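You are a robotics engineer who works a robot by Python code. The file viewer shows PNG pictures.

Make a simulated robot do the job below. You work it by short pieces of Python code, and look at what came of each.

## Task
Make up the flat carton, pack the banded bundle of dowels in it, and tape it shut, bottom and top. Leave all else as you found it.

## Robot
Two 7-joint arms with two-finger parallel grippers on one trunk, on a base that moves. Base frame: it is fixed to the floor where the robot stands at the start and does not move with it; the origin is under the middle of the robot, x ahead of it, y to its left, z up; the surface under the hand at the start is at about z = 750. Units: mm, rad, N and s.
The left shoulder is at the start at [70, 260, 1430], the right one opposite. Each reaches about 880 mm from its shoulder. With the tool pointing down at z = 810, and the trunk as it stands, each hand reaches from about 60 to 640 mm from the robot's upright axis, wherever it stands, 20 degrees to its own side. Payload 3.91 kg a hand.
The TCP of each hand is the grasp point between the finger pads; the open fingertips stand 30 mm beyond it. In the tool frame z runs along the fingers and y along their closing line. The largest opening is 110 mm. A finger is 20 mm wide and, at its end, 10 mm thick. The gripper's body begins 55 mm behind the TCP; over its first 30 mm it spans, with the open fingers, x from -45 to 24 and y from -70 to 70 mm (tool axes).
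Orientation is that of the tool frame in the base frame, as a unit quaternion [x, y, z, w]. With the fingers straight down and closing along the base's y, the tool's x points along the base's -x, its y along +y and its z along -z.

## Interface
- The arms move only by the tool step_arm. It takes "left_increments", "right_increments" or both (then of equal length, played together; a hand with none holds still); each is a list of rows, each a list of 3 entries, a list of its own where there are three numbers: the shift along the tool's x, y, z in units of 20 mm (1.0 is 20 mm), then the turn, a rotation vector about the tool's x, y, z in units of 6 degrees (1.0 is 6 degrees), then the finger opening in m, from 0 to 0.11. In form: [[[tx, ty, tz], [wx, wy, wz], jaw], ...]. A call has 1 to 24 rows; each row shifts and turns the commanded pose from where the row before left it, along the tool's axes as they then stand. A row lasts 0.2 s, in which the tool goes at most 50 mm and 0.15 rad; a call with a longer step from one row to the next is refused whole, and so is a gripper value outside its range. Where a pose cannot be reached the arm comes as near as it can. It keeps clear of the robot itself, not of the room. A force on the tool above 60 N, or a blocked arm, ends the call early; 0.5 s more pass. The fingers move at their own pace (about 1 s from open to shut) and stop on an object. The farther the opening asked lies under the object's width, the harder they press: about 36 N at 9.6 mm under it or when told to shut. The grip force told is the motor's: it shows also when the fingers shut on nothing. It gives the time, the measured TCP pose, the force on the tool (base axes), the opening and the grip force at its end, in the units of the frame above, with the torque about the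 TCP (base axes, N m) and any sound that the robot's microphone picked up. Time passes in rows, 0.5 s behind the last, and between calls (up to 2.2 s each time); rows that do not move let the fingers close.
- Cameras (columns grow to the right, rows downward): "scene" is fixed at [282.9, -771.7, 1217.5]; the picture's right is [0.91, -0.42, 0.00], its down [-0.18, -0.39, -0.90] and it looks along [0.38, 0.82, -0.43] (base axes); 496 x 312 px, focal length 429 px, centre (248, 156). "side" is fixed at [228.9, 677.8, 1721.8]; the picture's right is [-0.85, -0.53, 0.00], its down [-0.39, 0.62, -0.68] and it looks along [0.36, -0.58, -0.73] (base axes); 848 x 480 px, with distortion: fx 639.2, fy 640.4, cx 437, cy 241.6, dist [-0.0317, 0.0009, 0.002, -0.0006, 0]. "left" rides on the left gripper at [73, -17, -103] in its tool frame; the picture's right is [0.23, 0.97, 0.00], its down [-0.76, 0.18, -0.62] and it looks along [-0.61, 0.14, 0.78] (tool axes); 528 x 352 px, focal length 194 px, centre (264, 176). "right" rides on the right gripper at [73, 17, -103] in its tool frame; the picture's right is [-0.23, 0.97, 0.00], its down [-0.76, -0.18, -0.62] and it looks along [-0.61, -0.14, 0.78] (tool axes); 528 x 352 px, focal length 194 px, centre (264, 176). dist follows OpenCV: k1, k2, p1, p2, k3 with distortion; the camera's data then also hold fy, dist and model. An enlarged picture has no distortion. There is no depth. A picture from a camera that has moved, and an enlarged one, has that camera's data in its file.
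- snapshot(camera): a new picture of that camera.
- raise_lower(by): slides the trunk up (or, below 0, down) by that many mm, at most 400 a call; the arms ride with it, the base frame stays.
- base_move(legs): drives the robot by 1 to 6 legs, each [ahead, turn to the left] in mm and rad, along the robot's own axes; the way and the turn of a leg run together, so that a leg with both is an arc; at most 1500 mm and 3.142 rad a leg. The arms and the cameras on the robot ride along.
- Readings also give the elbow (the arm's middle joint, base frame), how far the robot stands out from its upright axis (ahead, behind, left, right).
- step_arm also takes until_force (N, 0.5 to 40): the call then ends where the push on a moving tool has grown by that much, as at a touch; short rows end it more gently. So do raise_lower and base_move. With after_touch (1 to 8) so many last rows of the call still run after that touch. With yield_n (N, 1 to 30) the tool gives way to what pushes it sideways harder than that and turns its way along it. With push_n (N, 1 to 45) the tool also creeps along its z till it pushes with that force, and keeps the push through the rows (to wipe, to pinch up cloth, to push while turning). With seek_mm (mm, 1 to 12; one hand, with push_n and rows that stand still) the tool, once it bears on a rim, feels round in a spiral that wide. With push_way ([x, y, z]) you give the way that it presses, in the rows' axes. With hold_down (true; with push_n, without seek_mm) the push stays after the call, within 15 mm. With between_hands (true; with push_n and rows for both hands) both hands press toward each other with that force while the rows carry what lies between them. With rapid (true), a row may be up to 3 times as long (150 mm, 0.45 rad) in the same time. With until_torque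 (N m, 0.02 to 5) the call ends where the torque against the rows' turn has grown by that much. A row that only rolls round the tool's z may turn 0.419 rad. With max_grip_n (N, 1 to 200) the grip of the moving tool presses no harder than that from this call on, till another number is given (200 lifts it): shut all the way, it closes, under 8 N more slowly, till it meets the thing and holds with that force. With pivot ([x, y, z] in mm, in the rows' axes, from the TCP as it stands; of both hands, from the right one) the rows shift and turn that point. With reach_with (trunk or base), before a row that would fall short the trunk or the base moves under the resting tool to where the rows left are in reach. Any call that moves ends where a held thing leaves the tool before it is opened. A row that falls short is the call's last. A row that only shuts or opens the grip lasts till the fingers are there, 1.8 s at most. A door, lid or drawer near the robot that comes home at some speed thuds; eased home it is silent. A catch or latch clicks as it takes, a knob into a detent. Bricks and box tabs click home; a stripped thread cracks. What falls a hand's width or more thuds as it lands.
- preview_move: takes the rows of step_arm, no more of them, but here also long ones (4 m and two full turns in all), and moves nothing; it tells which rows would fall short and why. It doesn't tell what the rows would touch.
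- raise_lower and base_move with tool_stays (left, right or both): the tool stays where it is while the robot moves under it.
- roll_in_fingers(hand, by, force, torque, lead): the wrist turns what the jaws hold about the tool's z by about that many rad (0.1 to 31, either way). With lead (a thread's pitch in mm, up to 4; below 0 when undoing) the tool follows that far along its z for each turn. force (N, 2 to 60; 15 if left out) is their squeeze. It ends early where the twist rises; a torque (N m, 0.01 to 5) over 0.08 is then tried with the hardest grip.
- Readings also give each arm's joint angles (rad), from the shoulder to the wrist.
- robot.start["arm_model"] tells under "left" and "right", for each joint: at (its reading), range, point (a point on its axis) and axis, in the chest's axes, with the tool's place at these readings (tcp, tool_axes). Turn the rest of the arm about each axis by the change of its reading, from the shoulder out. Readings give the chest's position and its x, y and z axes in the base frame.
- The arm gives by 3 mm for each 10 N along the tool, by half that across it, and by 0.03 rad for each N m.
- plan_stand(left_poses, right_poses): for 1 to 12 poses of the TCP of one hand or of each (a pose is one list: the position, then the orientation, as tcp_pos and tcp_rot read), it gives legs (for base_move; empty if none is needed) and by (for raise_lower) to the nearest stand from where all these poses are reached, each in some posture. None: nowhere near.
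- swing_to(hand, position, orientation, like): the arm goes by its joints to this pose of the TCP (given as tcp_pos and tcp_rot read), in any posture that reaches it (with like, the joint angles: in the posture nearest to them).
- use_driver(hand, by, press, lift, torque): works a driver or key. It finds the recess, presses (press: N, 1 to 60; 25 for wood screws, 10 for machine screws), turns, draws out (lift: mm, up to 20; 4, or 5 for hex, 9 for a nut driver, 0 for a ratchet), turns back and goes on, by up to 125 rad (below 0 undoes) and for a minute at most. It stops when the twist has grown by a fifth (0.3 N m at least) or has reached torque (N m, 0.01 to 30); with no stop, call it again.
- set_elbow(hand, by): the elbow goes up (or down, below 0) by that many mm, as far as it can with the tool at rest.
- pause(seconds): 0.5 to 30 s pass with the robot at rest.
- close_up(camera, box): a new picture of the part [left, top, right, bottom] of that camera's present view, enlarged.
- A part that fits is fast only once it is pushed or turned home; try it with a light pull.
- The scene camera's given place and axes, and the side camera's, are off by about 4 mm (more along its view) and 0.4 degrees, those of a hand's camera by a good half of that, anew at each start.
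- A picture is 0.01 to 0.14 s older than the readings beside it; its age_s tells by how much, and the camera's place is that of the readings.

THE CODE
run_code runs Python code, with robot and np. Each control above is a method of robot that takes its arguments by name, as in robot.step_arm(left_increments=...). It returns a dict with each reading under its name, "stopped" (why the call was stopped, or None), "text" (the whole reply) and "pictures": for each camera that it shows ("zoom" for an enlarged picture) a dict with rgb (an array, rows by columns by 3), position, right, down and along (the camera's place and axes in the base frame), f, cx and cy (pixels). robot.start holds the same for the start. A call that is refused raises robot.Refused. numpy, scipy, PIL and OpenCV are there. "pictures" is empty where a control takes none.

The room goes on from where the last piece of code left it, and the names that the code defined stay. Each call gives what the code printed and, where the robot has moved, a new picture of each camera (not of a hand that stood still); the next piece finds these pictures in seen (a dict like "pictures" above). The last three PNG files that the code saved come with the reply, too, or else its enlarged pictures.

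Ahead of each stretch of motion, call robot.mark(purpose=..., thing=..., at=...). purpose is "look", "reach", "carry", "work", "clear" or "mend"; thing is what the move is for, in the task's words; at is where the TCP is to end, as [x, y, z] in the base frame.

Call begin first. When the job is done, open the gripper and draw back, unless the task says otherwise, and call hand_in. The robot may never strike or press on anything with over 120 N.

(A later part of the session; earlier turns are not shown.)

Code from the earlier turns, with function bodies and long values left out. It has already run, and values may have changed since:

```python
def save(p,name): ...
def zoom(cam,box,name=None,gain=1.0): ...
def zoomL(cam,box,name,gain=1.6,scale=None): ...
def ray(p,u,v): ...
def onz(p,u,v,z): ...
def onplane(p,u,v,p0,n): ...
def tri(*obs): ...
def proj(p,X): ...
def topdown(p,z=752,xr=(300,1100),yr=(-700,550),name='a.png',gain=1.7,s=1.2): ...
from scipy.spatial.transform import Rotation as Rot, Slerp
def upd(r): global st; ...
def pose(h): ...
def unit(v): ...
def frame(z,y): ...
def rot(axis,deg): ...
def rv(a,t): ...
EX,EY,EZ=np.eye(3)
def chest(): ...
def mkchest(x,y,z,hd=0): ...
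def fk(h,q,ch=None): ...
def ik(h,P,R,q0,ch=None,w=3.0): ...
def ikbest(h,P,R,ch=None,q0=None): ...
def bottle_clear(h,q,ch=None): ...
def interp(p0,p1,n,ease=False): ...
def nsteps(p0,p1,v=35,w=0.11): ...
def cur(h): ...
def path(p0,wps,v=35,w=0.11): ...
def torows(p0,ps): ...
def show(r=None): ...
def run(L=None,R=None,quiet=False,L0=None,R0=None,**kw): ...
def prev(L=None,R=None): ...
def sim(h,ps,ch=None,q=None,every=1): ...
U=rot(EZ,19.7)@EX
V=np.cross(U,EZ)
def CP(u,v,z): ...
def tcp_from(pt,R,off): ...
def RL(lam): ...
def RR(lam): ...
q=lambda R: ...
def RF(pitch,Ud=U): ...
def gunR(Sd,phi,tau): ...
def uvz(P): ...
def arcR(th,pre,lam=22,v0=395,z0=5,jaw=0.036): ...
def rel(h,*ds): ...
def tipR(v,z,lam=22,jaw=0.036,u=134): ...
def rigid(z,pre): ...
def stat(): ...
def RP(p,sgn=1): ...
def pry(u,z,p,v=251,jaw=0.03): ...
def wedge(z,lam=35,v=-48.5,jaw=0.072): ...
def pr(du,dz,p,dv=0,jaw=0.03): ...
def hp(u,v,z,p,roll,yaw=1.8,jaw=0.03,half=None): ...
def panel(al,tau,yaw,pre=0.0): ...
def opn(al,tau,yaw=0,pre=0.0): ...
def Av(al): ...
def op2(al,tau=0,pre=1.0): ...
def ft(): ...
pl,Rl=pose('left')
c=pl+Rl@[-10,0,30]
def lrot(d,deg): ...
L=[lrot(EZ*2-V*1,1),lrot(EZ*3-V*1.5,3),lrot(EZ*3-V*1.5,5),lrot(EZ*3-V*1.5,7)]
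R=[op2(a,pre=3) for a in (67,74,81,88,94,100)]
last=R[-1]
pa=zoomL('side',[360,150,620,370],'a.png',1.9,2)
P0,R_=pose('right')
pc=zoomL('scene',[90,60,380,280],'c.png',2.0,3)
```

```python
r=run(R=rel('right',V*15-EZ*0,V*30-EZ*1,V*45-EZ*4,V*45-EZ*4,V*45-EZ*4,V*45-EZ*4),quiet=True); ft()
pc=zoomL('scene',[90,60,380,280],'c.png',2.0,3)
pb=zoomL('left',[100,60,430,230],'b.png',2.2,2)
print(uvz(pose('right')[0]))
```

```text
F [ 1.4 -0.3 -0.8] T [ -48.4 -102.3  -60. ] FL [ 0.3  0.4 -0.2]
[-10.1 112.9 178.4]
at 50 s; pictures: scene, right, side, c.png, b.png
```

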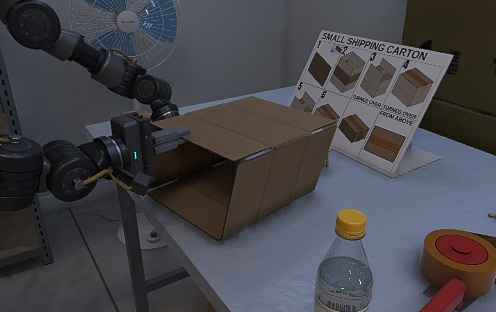

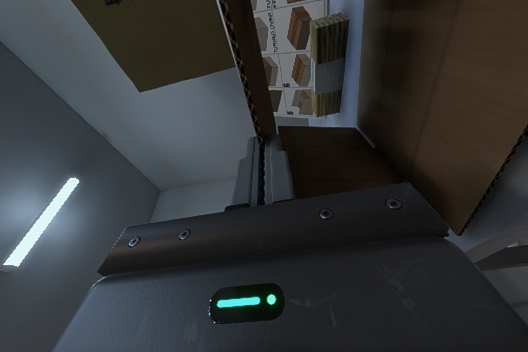

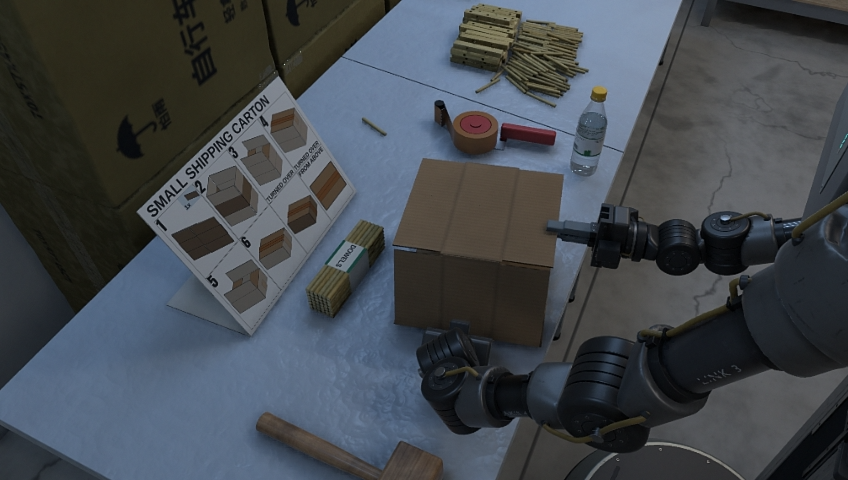

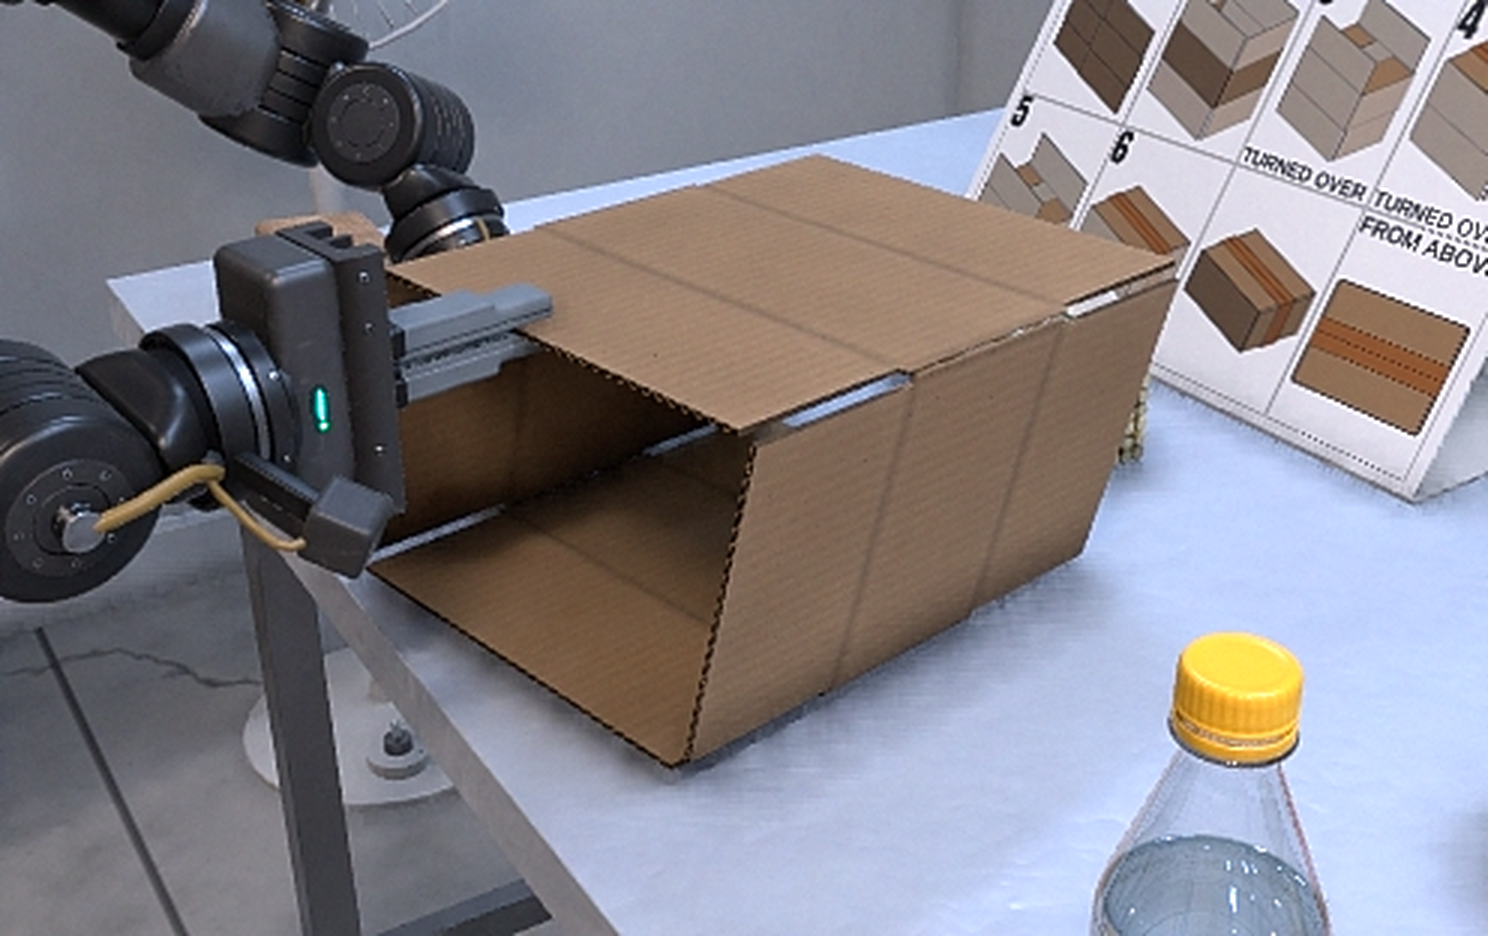

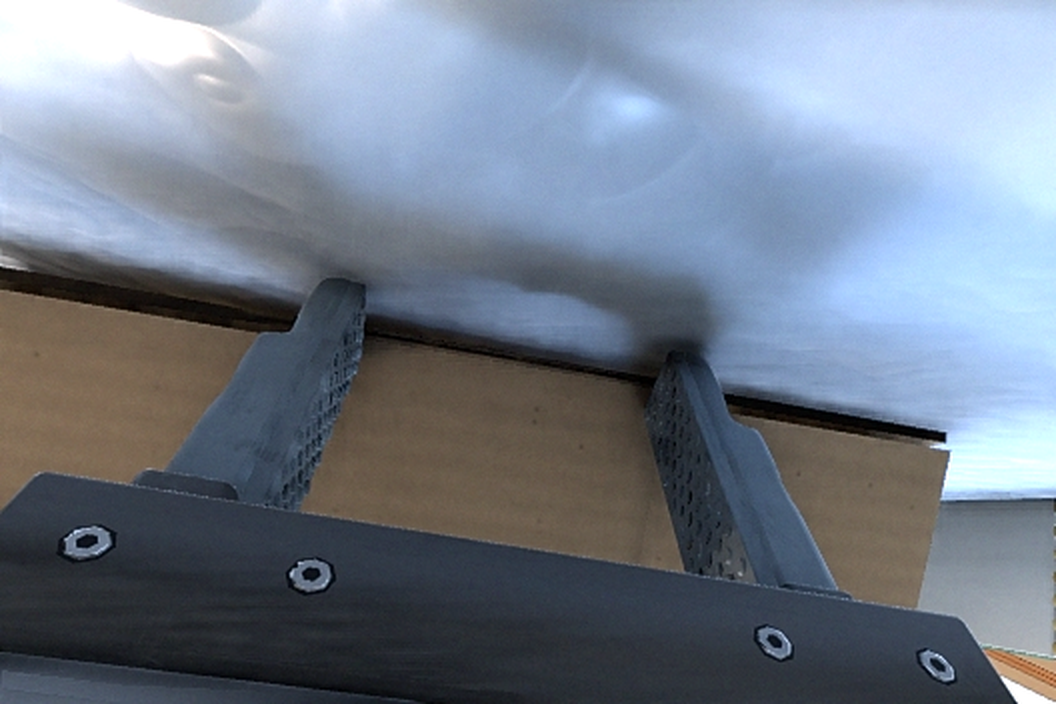

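```python
P0,R_=pose('right'); h=uvz(P0); Bv,Bz=h[1]-83,h[2]+7-1.5
def wallpush(al,s=120,lam=62,off=0):
    a=np.radians(al); v=Bv-s*np.cos(a)-(3.3+off)*np.sin(a); z=Bz-s*np.sin(a)+(3.3+off)*np.cos(a)
    return (tcp_from(CP(135,v,z),RL(lam),[-10,0,30]),RL(lam),0.072)
L=[wallpush(74,150,45,4),wallpush(74,135,51,4),wallpush(77,122,57,0)]+[wallpush(a) for a in (85,94,103,111,118,122,124,124)]
prev(L=L)
robot.mark(purpose='work',thing='carton',at=L[-1][0].tolist())
r=run(L,rel('right',EZ*3,EZ*7)); ft()
def shear(pc,top,bot):
    a,b=[uvz(onplane(pc,*x,CP(4,0,0),U)) for x in (top,bot)]; d=a-b; print(a,b,'len %.1f'%np.linalg.norm(d),'angle %.1f'%np.degrees(np.arctan2(d[2],d[1])))
pb=zoomL('scene',[130,70,420,290],'b.png',2.0,3)
L=[wallpush(a) for a in (114,102,91,82,78)]
r=run(L); ft()
pc=zoomL('scene',[130,70,420,290],'c.png',2.0,3)
```

```text
every row is in reach
left [566.8   7.8 836.4] z [0.3, -0.83, -0.47] y [0.94, 0.34, 0.0] F [ 0.2  0.6 -1.7] T [0.06, -0.03, -0.05] gap 72.5 0.0 q [0.53, -0.16, 0.62, 0.33, -0.87, -0.65, -1.12]
right [447.6 -88.5 934.1] z [0.95, 0.32, -0.02] y [-0.02, -0.01, -1.0] F [ 0.  -1.5  0.8] T [0.03, 0.02, -0.11] gap 2.5 36.2 q [-0.32, -0.03, -0.28, 1.56, -0.07, 0.29, -1.71]
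t 52.7 chest [  18.6    0.6 1429.5] stopped: None
  > left joints allow a turn about the tool's z of: [1.92, -0.873]
  > right joints allow a turn about the tool's z of: [1.047, -1.92]
F [-0.5  1.4  0.8] T [  35.    -8.7 -110. ] FL [ 0.4 -0.5 -1.7]
left [536.4  95.  822.9] z [0.3, -0.83, -0.47] y [0.94, 0.34, -0.0] F [0.2 0.  0.2] T [0.0, -0.04, 0.0] gap 72.5 0.0 q [0.45, -0.04, 0.72, 0.41, -1.08, -0.75, -1.06]
right [447.3 -88.8 934.1] z [0.95, 0.32, -0.02] y [-0.02, -0.0, -1.0] F [ 0.6  0.3 -1.5] T [0.05, 0.15, 0.0] gap 2.5 35.9 q [-0.32, -0.03, -0.28, 1.56, -0.07, 0.28, -1.7]
t 54.2 chest [  18.4   -0.8 1429.6] stopped: None
  > left joints allow a turn about the tool's z of: [4.538, -2.094]
F [ 0.7 -0.1 -1.5] T [  97.6 -124.4    0. ] FL [0.2 0.1 0.2]
at 54 s; pictures: scene, right, left, side, b.png, c.png
```

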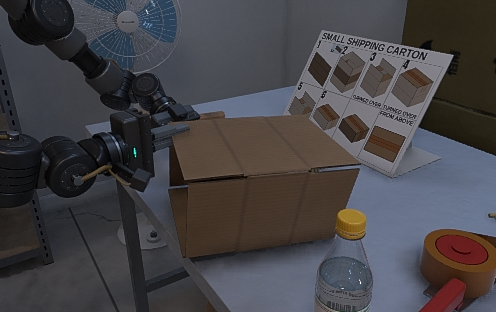

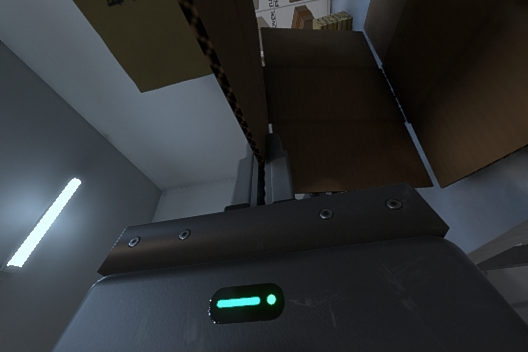

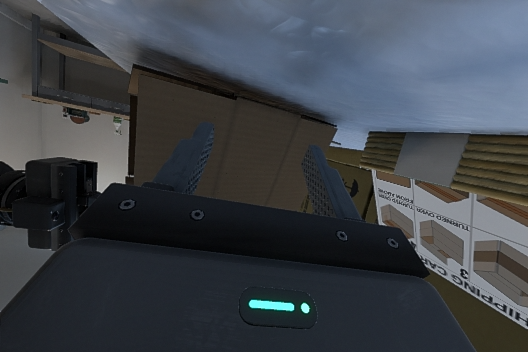

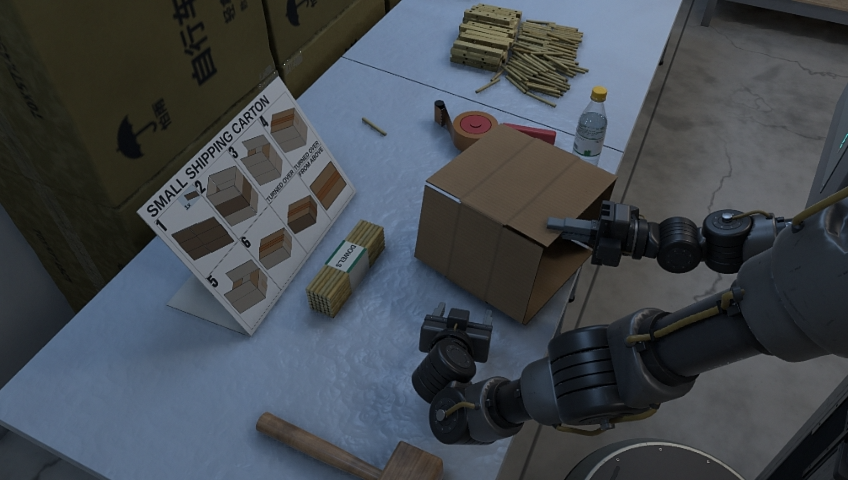

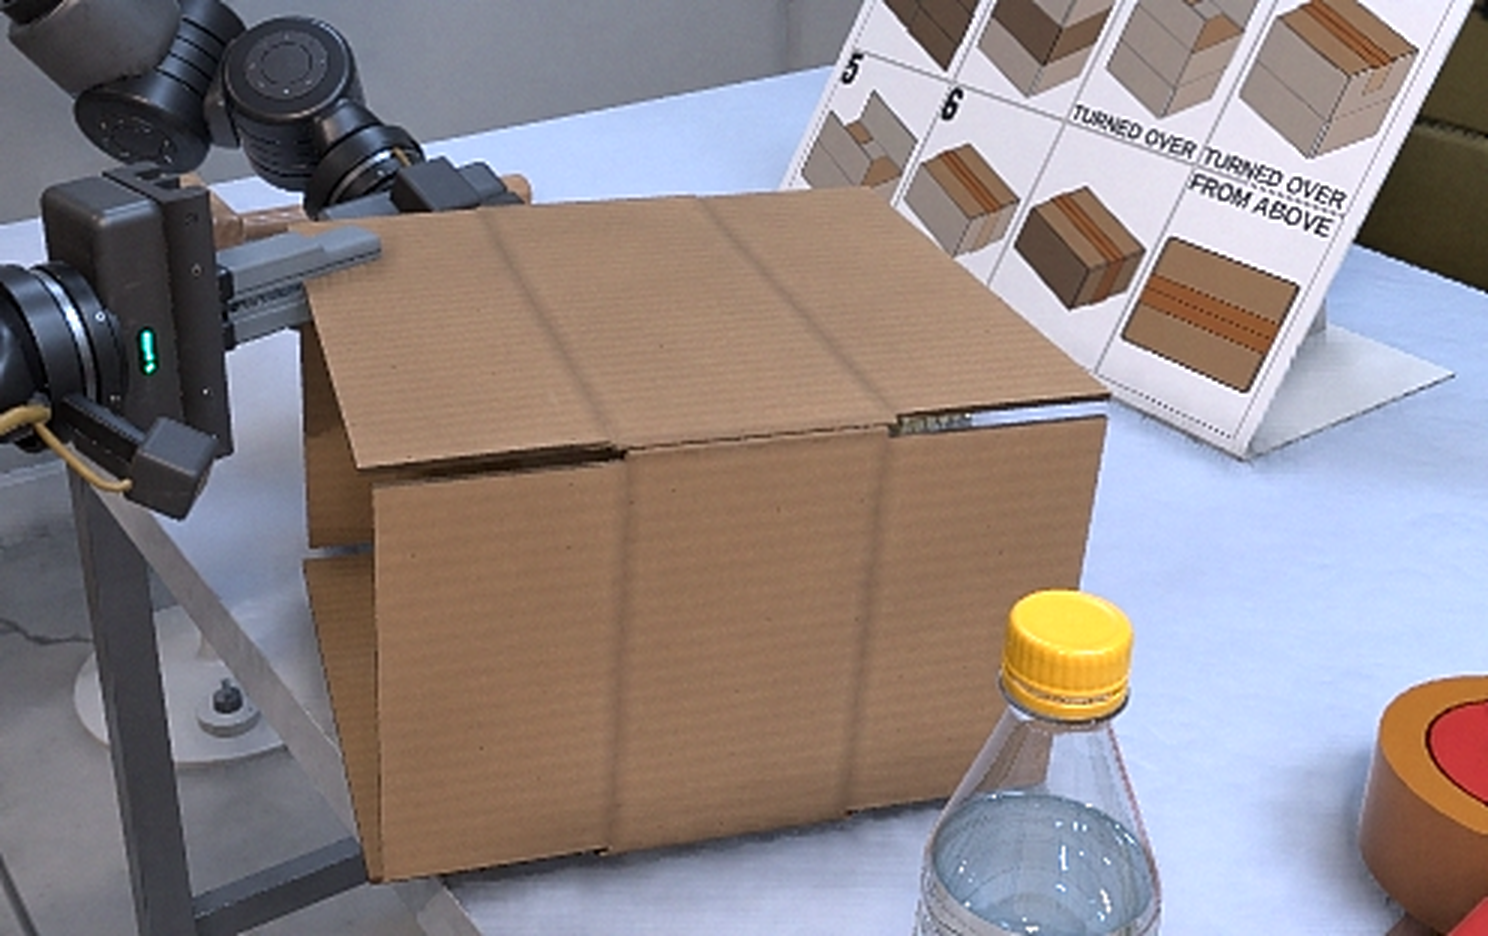

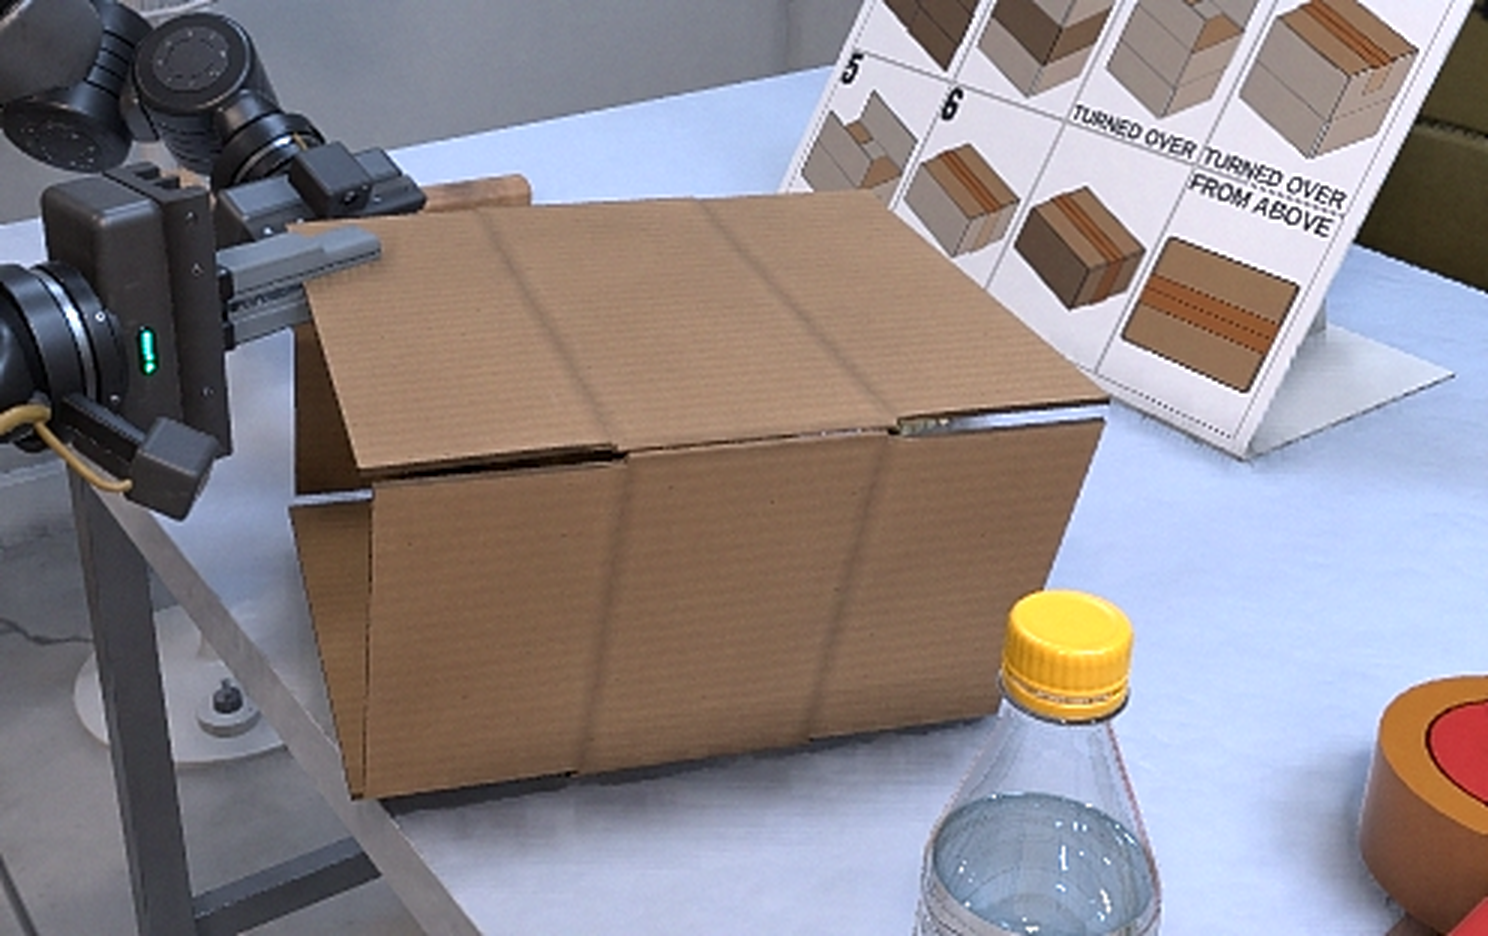

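```python
pa=zoomL('side',[390,110,650,340],'a.png',1.9,2)
```

```text
at 54 s; pictures: a.png
```

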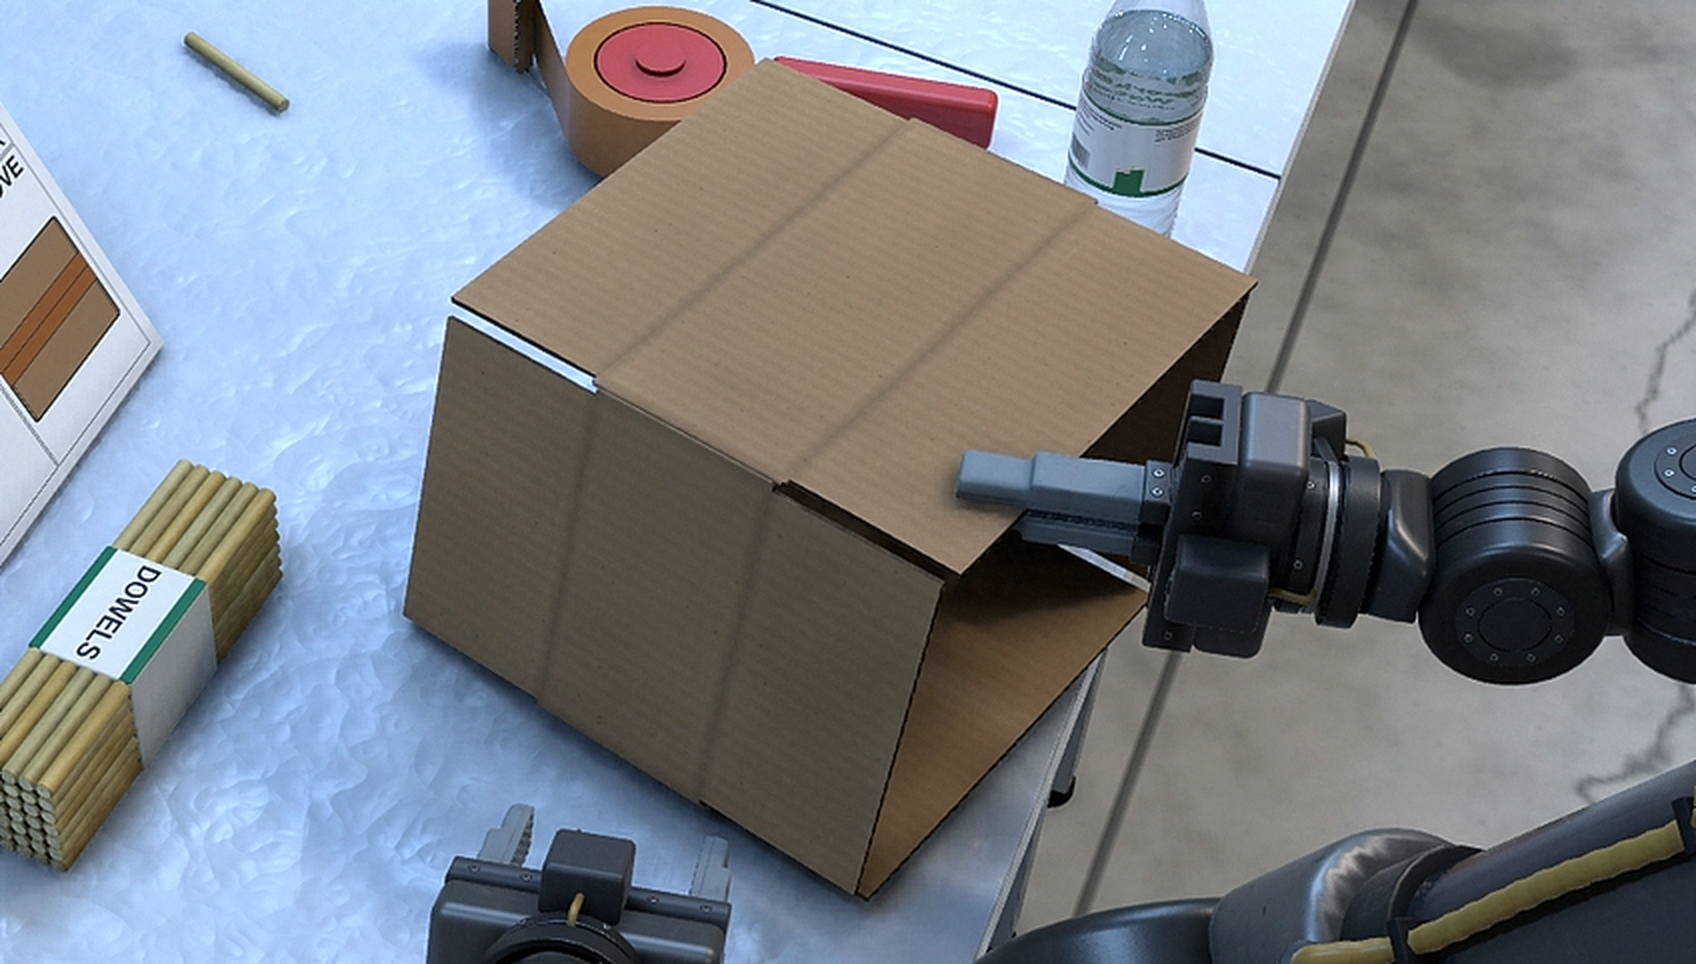

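```python
pts={}
for n,a,b in [('NR',(357,467),(1257,281)),('FR',(1110,399),(769,57)),('FL',(872,189),(451,297)),('NL',(286,225),(960,570)),('wNR',(626,451),(1097,200)),('wFR',(897,425),(911,117)),('botNL',(289,508),(866,897))]:
    x,e=tri((pc,*a),(pa,*b)); pts[n]=x; print(n,x,e)
e2=unit((pts['NR']+pts['FR']-pts['NL']-pts['FL'])*[1,1,0]); e1=np.cross(EZ,e2); print(np.degrees(np.arctan2(e1[1],e1[0])))
d=pts['NL']-pts['botNL']; al=np.degrees(np.arctan2(d[2],d@e2)); print('alpha',al,np.linalg.norm(d),d@e1)
mid=(pts['NR']+pts['NL'])/2
hz=750+1.5+172*np.sin(np.radians(al))
print('mid',mid,'rest z',hz)
Rg=frame(e1,-EZ); Pg=mid+e1*40; Pg[2]=hz
Sd=rot(EZ,-15)@EX; Cr=np.cross(Sd,EZ); C0=np.array([590,-20,750.])
Ru=frame(-EZ,-Cr); Pu=C0+Cr*86+EZ*(272.5-40)
def tip_up(t):
    pit=90*t; R1=rot(e2,-pit)@Rg
    yw=Rot.from_matrix(Ru@(rot(e2,-90)@Rg).T).as_rotvec()[2]
    s=np.clip((t-0.15)/0.85,0,1); R2=rot(EZ,np.degrees(yw)*s)@R1
    need=750+14+232.5*np.sin(np.radians(pit))+(hz-750)*np.cos(np.radians(pit))
    P=Pg+(Pu-Pg)*t; P[2]=need
    return (P,R2,0.0)
up=[tip_up(t) for t in np.linspace(0,1,21)]
print(up[-1][1],up[5][1][:,2])
prev(R=[(Pg,Rg,0.0)]+up+[(Pu,Ru,0)]); sim('right',path(cur('right'),[(Pg,Rg,0)])+up,every=5)
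```

```text
NR [ 418.6 -267.3  936.7] [0.4, 0.4]
FR [ 686.  -310.7  926.3] [1.6, 1.6]
FL [726.3 -80.7 923.5] [0.3, 0.3]
NL [456.4 -39.4 934.2] [0.6, 0.6]
wNR [ 503.8 -287.3  932.9] [0.3, 0.3]
wFR [ 603.2 -300.5  929.1] [2.3, 2.3]
botNL [456.5   8.5 768.2] [0.0, 0.0]
-9.68344287832735
alpha 74.12352513151913 172.76677927865092 7.938856158523006
mid [ 437.5 -153.4  935.5] rest z 916.9388387509973
[[-1.   0.3 -0. ]
 [ 0.3  1.  -0. ]
 [-0.  -0.  -1. ]] [ 0.9 -0.3 -0.4]
right hand would fall short: row 8, 9, 10, 11, 12, 13, 14, 15, 16, 17, 18, 19, 20, 21, 22, 23 (row 8: the arm would meet the robot's body; short by 6.0 mm and 0.07 rad; another posture of the arm reaches the last pose; with reach_with the robot looks for a place from which the rows are in reach)
r 0 [ 453.2 -103.1  930.7] err 0.0 [-0.33, -0.07, -0.25, 1.54, -0.02, 0.32, -1.72] elb [  -3.4 -225.7 1063. ] bottle 259
r 5 [ 476.9 -160.1  930.9] err 0.0 [-0.29, -0.26, -0.11, 1.47, 0.21, 0.42, -1.77] elb [  15.1 -159.9 1071.1] bottle 253
r 10 [ 499.6 -145.8 1007.2] err 0.0 [-0.21, -0.37, -0.36, 1.83, 0.77, -0.25, -2.02] elb [  43.  -113.4 1082.7] bottle 300
r 13 [ 513.2 -137.3 1035.7] err 17.1 [0.08, -0.37, -0.55, 1.74, 1.44, -0.44, -2.1] elb [ 141.1 -108.3 1085.9] bottle 312
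r 14 [ 517.8 -134.4 1041.9] err 45.8 [0.1, -0.37, -0.5, 1.71, 1.44, -0.49, -2.04] elb [ 151.6 -109.4 1087.2] bottle 301
r 15 [ 522.3 -131.6 1046.4] err 71.8 [0.14, -0.37, -0.46, 1.66, 1.44, -0.54, -1.97] elb [ 164.5 -110.5 1089.3] bottle 291
r 16 [ 526.9 -128.7 1049.2] err 94.5 [0.19, -0.37, -0.41, 1.6, 1.44, -0.61, -1.88] elb [ 180.6 -111.7 1092.8] bottle 283
r 17 [ 531.4 -125.9 1050.2] err 113.2 [0.25, -0.37, -0.37, 1.51, 1.44, -0.69, -1.77] elb [ 202.  -112.8 1098.9] bottle 275
r 18 [ 535.9 -123.  1049.5] err 126.5 [0.35, -0.37, -0.33, 1.35, 1.44, -0.8, -1.62] elb [ 235.4 -113.9 1111.8] bottle 269
r 19 [ 540.5 -120.2 1046.9] err 81.2 [0.84, -0.15, -1.28, 0.82, 1.44, -1.98, -0.78] elb [ 369.4 -175.3 1188.9] bottle 331
r 20 [ 545.  -117.3 1042.7] err 74.4 [0.85, -0.2, -1.16, 0.72, 1.44, -1.98, -0.78] elb [ 371.2 -158.1 1197.8] bottle 331
r 21 [ 549.6 -114.5 1036.7] err 66.6 [0.84, -0.2, -1.06, 0.73, 1.44, -1.98, -0.74] elb [ 371.  -160.  1196.8] bottle 322
r 22 [ 554.1 -111.6 1029. ] err 57.9 [0.81, -0.17, -0.98, 0.8, 1.44, -1.98, -0.68] elb [ 367.6 -169.8 1188.7] bottle 311
r 23 [ 558.7 -108.8 1019.8] err 18.3 [0.51, -0.08, -0.45, 1.44, 0.03, -1.98, 0.47] elb [ 295.8 -216.2 1114.6] bottle 295
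r 24 [ 563.2 -105.9 1008.9] err 3.7 [0.49, -0.12, -0.36, 1.45, 0.01, -1.98, 0.53] elb [ 289.3 -205.9 1112.1] bottle 290
r 25 [ 567.7 -103.1  996.5] err 0.0 [0.46, -0.14, -0.3, 1.44, 0.05, -1.92, 0.55] elb [ 282.4 -199.4 1109. ] bottle 282
at 54 s; pictures: scene, side
```

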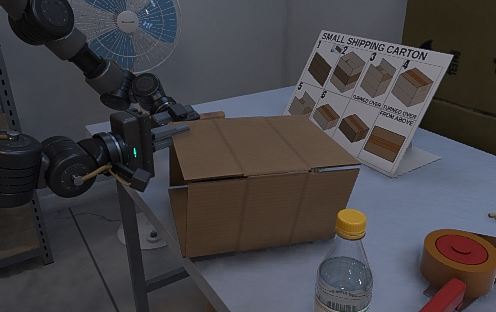

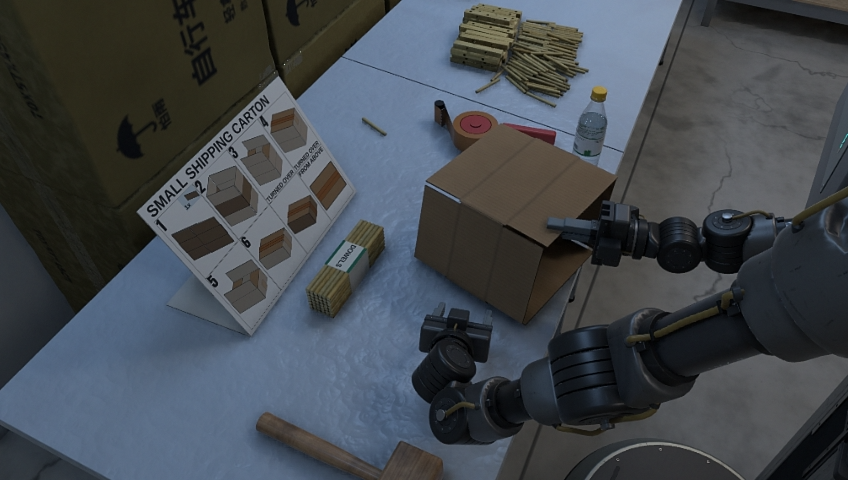

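```python
Rt0=np.stack([e2,e1,EZ],1)   # tube frame: x along held panel (B->C), y along axis, z outward normal
print(np.linalg.det(Rt0))
Rg=rot(EZ,15)@frame(e1,-EZ); Pg=mid+e1*33-e2*5; Pg[2]=914
Rt1=np.stack([-Sd,-EZ,Cr],1); print(np.linalg.det(Rt1))
m0=mid.copy(); m0[2]=914
gp=Rt0.T@(Pg-m0); gR=Rt0.T@Rg
def corners(al):
    a=np.radians(al); return np.array([[x+dx,y,dz] for x in (-121,121) for y in (0,272.5) for dx,dz in ((0,0),(-172*np.cos(a),-173.5*np.sin(a)))])
m1=C0+Cr*86+EZ*272.5
def tip_up(t,az=10):
    ro=90*np.clip(t/0.8,0,1); pit=90*np.clip((t-0.1)/0.9,0,1)
    Rt=rot(EZ,(-15+9.68)*t)@rot(e2,-pit)@rot(e1,ro)@Rt0
    m=m0+(m1-m0)*t; m[2]=750+18-(corners(72+10*np.sin(np.pi*t))@Rt.T)[:,2].min()
    return (m+Rt@gp,Rt@gR,0.0),Rt,m
up=[tip_up(t)[0] for t in np.linspace(0,1,23)]
print(tip_up(1)[1]-Rt1)
allc=np.vstack([corners(72)@tip_up(t)[1].T+tip_up(t)[2] for t in np.linspace(0,1,23)]); print(allc.min(0),allc.max(0))
prev(R=[(Pg,Rg,0.0)]+up); sim('right',path(cur('right'),[(Pg,Rg,0)])+up,every=3)
```

```text
0.9999999999999999
0.9999999999999998
[[ 0.  0. -0.]
 [ 0. -0.  0.]
 [-0.  0.  0.]]
[ 417.1 -318.5  768. ] [ 829.7  100.6 1155.2]
right hand would fall short: row 17, 18, 19, 20, 21, 22, 23, 24 (row 17: the arm would meet the robot's body; short by 4.0 mm and 0.052 rad; another posture of the arm reaches the last pose; with reach_with the robot looks for a place from which the rows are in reach)
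r 0 [ 455.1 -110.5  927.4] err 0.0 [-0.32, -0.05, -0.24, 1.53, -0.04, 0.32, -1.7] elb [   0.1 -235.6 1061.3] bottle 248
r 3 [ 470.8 -154.   933. ] err 0.0 [-0.31, -0.09, -0.16, 1.53, 0.04, 0.33, -1.69] elb [   3.1 -222.5 1061.7] bottle 226
r 6 [ 488.6 -147.7  967.7] err 0.0 [-0.3, -0.15, -0.12, 1.63, -0.0, 0.23, -1.48] elb [   6.2 -199.5 1064.1] bottle 231
r 9 [ 505.5 -141.7 1025.4] err 0.0 [-0.31, -0.28, -0.09, 1.91, 0.02, -0.2, -1.28] elb [   7.6 -153.5 1074.6] bottle 262
r 12 [ 521.  -135.6 1055.6] err 0.0 [-0.24, -0.37, -0.15, 2.03, 0.24, -0.54, -1.16] elb [  35.3 -119.1 1081.5] bottle 288
r 15 [ 535.  -129.4 1058.3] err 0.0 [-0.09, -0.37, -0.31, 2.01, 0.72, -0.75, -1.12] elb [  86.4 -114.7 1079.2] bottle 289
r 18 [ 547.5 -122.9 1042.2] err 0.0 [0.11, -0.37, -0.39, 1.88, 1.22, -0.89, -1.1] elb [ 155.  -112.3 1086.6] bottle 286
r 20 [ 555.1 -118.4 1037.5] err 12.7 [0.23, -0.37, -0.39, 1.75, 1.44, -0.96, -1.02] elb [ 197.2 -112.3 1097.5] bottle 284
r 21 [ 558.7 -115.9 1034.9] err 26.3 [0.27, -0.37, -0.36, 1.68, 1.44, -1.0, -0.95] elb [ 209.9 -113.  1101.6] bottle 279
r 22 [ 562.2 -113.  1030.5] err 36.3 [0.32, -0.37, -0.33, 1.6, 1.44, -1.05, -0.93] elb [ 224.5 -113.8 1107. ] bottle 276
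r 23 [ 565.7 -110.2 1024.4] err 43.9 [0.37, -0.37, -0.3, 1.5, 1.44, -1.11, -0.91] elb [ 241.5 -114.6 1114.4] bottle 274
r 24 [ 569.2 -107.3 1016.7] err 48.4 [0.43, -0.37, -0.28, 1.37, 1.44, -1.17, -0.87] elb [ 261.7 -115.2 1124.7] bottle 275
r 25 [ 572.6 -104.4 1007.5] err 0.2 [0.64, 0.07, -1.03, 1.45, 1.32, -1.91, -0.08] elb [ 328.4 -259.1 1135.3] bottle 275
at 54 s; pictures: scene, side
```

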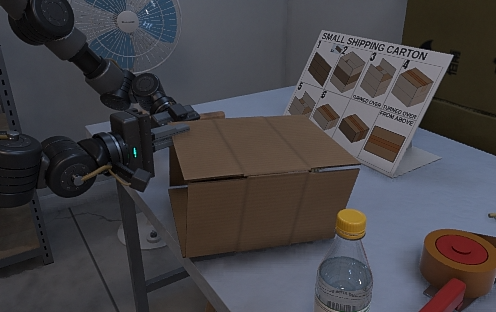

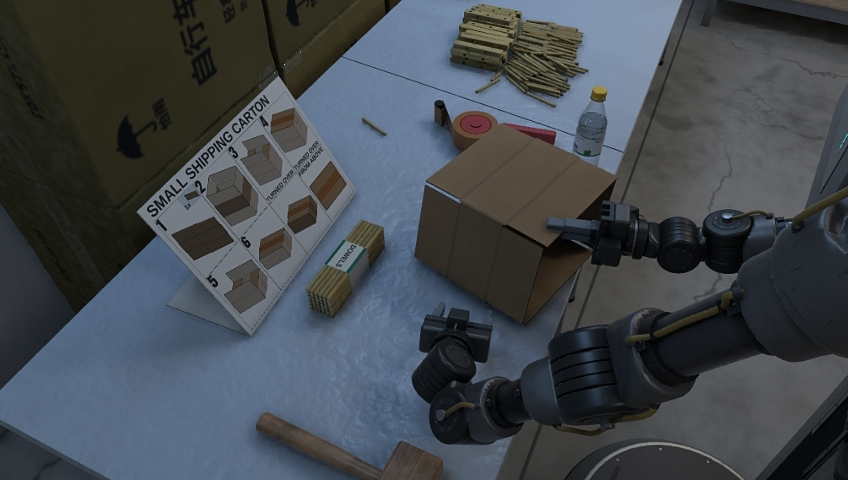

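```python
def plan_up(off,bump,seam,C0):
    global Sd,Cr
    Sd=rot(EZ,seam)@EX; Cr=np.cross(Sd,EZ)
    Rg=rot(EZ,off)@frame(e1,-EZ); gR=Rt0.T@Rg; m1=C0+Cr*86+EZ*272.5
    out=[];cs=[]
    for t in np.linspace(0,1,23):
        ro=90*np.clip(t/0.85,0,1); pit=90*np.clip((t-0.08)/0.92,0,1)
        Rt=rot(EZ,(seam+9.68)*t+bump*np.sin(np.pi*t)**0.8)@rot(e2,-pit)@rot(e1,ro)@Rt0
        m=m0+(m1-m0)*t; m[2]=750+18-(corners(72+10*np.sin(np.pi*t))@Rt.T)[:,2].min()
        out.append((m+Rt@gp,Rt@gR,0.0)); cs.append(corners(72)@Rt.T+m)
    return Rg,out,np.vstack(cs)
for off,bump,seam,C in ((15,20,-10,(590,-40)),(10,25,-10,(590,-40)),(10,35,-10,(590,-40)),(5,30,-10,(590,-40))):
    Rg,up,cs=plan_up(off,bump,seam,np.array([*C,750.])); print(off,bump,seam,cs.min(0),cs.max(0))
    prev(R=[(Pg,Rg,0.0)]+up); sim('right',path(cur('right'),[(Pg,Rg,0)])+up,every=50)
```

```text
15 20 -10 [ 390.9 -318.5  768. ] [ 788.8  135.2 1156.3]
every row is in reach
r 0 [ 455.1 -110.5  927.4] err 0.0 [-0.32, -0.05, -0.24, 1.53, -0.04, 0.32, -1.7] elb [   0.1 -235.6 1061.3] bottle 248
r 25 [ 580.  -125.6 1007.5] err 0.0 [0.47, 0.05, -0.66, 1.58, 0.65, -1.79, 0.17] elb [ 283.4 -259.5 1103.7] bottle 267
10 25 -10 [ 385.1 -318.5  768. ] [ 781.5  150.2 1156.3]
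every row is in reach
r 0 [ 455.1 -110.5  927.4] err 0.0 [-0.32, -0.07, -0.24, 1.52, -0.02, 0.33, -1.71] elb [  -1.3 -228.3 1062.2] bottle 252
r 25 [ 580.  -125.6 1007.5] err 0.0 [0.43, -0.05, -0.37, 1.56, 0.06, -1.83, 0.49] elb [ 272.4 -228.9 1099. ] bottle 267
10 35 -10 [ 374.9 -318.5  768. ] [ 775.2  173.5 1156.3]
every row is in reach
r 0 [ 455.1 -110.5  927.4] err 0.0 [-0.32, -0.07, -0.24, 1.52, -0.02, 0.33, -1.71] elb [  -1.3 -228.3 1062.2] bottle 252
r 25 [ 580.  -125.6 1007.5] err 0.0 [0.47, -0.24, 0.1, 1.46, -1.04, -1.9, 1.17] elb [ 283.5 -174.1 1115.5] bottle 267
5 30 -10 [ 379.8 -318.5  768. ] [ 775.2  163.  1156.3]
every row is in reach
r 0 [ 453.2 -105.1  929.1] err 0.0 [-0.32, -0.07, -0.24, 1.53, -0.01, 0.32, -1.72] elb [  -3.1 -226.2 1062.8] bottle 257
r 26 [ 580.  -125.6 1007.5] err 0.0 [0.45, -0.16, -0.11, 1.49, -0.4, -1.9, 0.72] elb [ 279.4 -195.3 1108. ] bottle 266
at 54 s; pictures: scene, side
```

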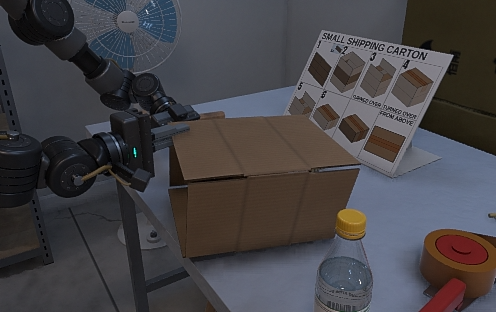

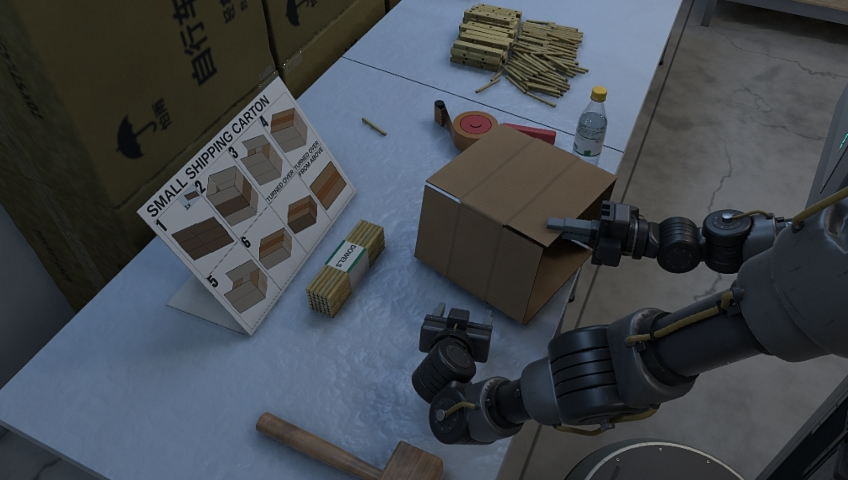

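```python
C0=np.array([575,-55,750.])
Rg,up,cs=plan_up(12,20,-10,C0)
bd=np.array([[x,y,811] for x,y in zip(np.linspace(771,792,10),np.linspace(173,-25,10))])
print('min dist to bundle',min(np.linalg.norm((cs-b)*np.c_[np.ones((len(cs),2)),cs[:,2]>811],axis=1).min() for b in bd))
P,R_=pose('right')
low=P.copy(); low[2]=917
R=[(P-EZ*9,R_,0),(low,R_,0),(low,R_,0.03),(low-EZ*2,R_,0.03)]
R+=interp(R[-1],(Pg,Rg,0.03),4)
Lw=(np.array([520,215,1030.]),frame(-EZ*np.cos(np.radians(15))+Sd*np.sin(np.radians(15)),-Cr),0.04)
L=interp(cur('left'),Lw,12)
prev(L,R)
robot.mark(purpose='mend',thing='upper long flap of the carton',at=Pg.tolist())
r=run(L,R)
pa=zoomL('side',[390,110,650,340],'a.png',1.9,2)
pc=zoomL('scene',[130,70,420,290],'c.png',2.0,3)
```

```text
min dist to bundle 17.6595154404986
every row is in reach
left [ 521.   215.7 1028.3] z [0.26, -0.05, -0.96] y [0.18, 0.98, -0.01] F [ 0.5 -0.8 -0.3] T [0.03, 0.03, -0.01] gap 40.6 0.0 q [1.09, 0.61, -1.35, 1.86, -1.45, -0.61, 2.52]
right [ 469.4 -155.4  915.7] z [1.0, 0.04, 0.0] y [0.0, -0.0, -1.0] F [-0.5  0.  -0.1] T [0.01, 0.04, 0.02] gap 29.9 0.4 q [-0.29, -0.12, -0.16, 1.45, 0.08, 0.4, -1.7]
t 59.4 chest [  18.5   -1.2 1429.1] stopped: None
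  > left joints allow a turn about the tool's z of: [5.585, -0.349]
  > right joints allow a turn about the tool's z of: [0.175, -1.92]
at 59 s; pictures: scene, right, left, side, a.png, c.png
```

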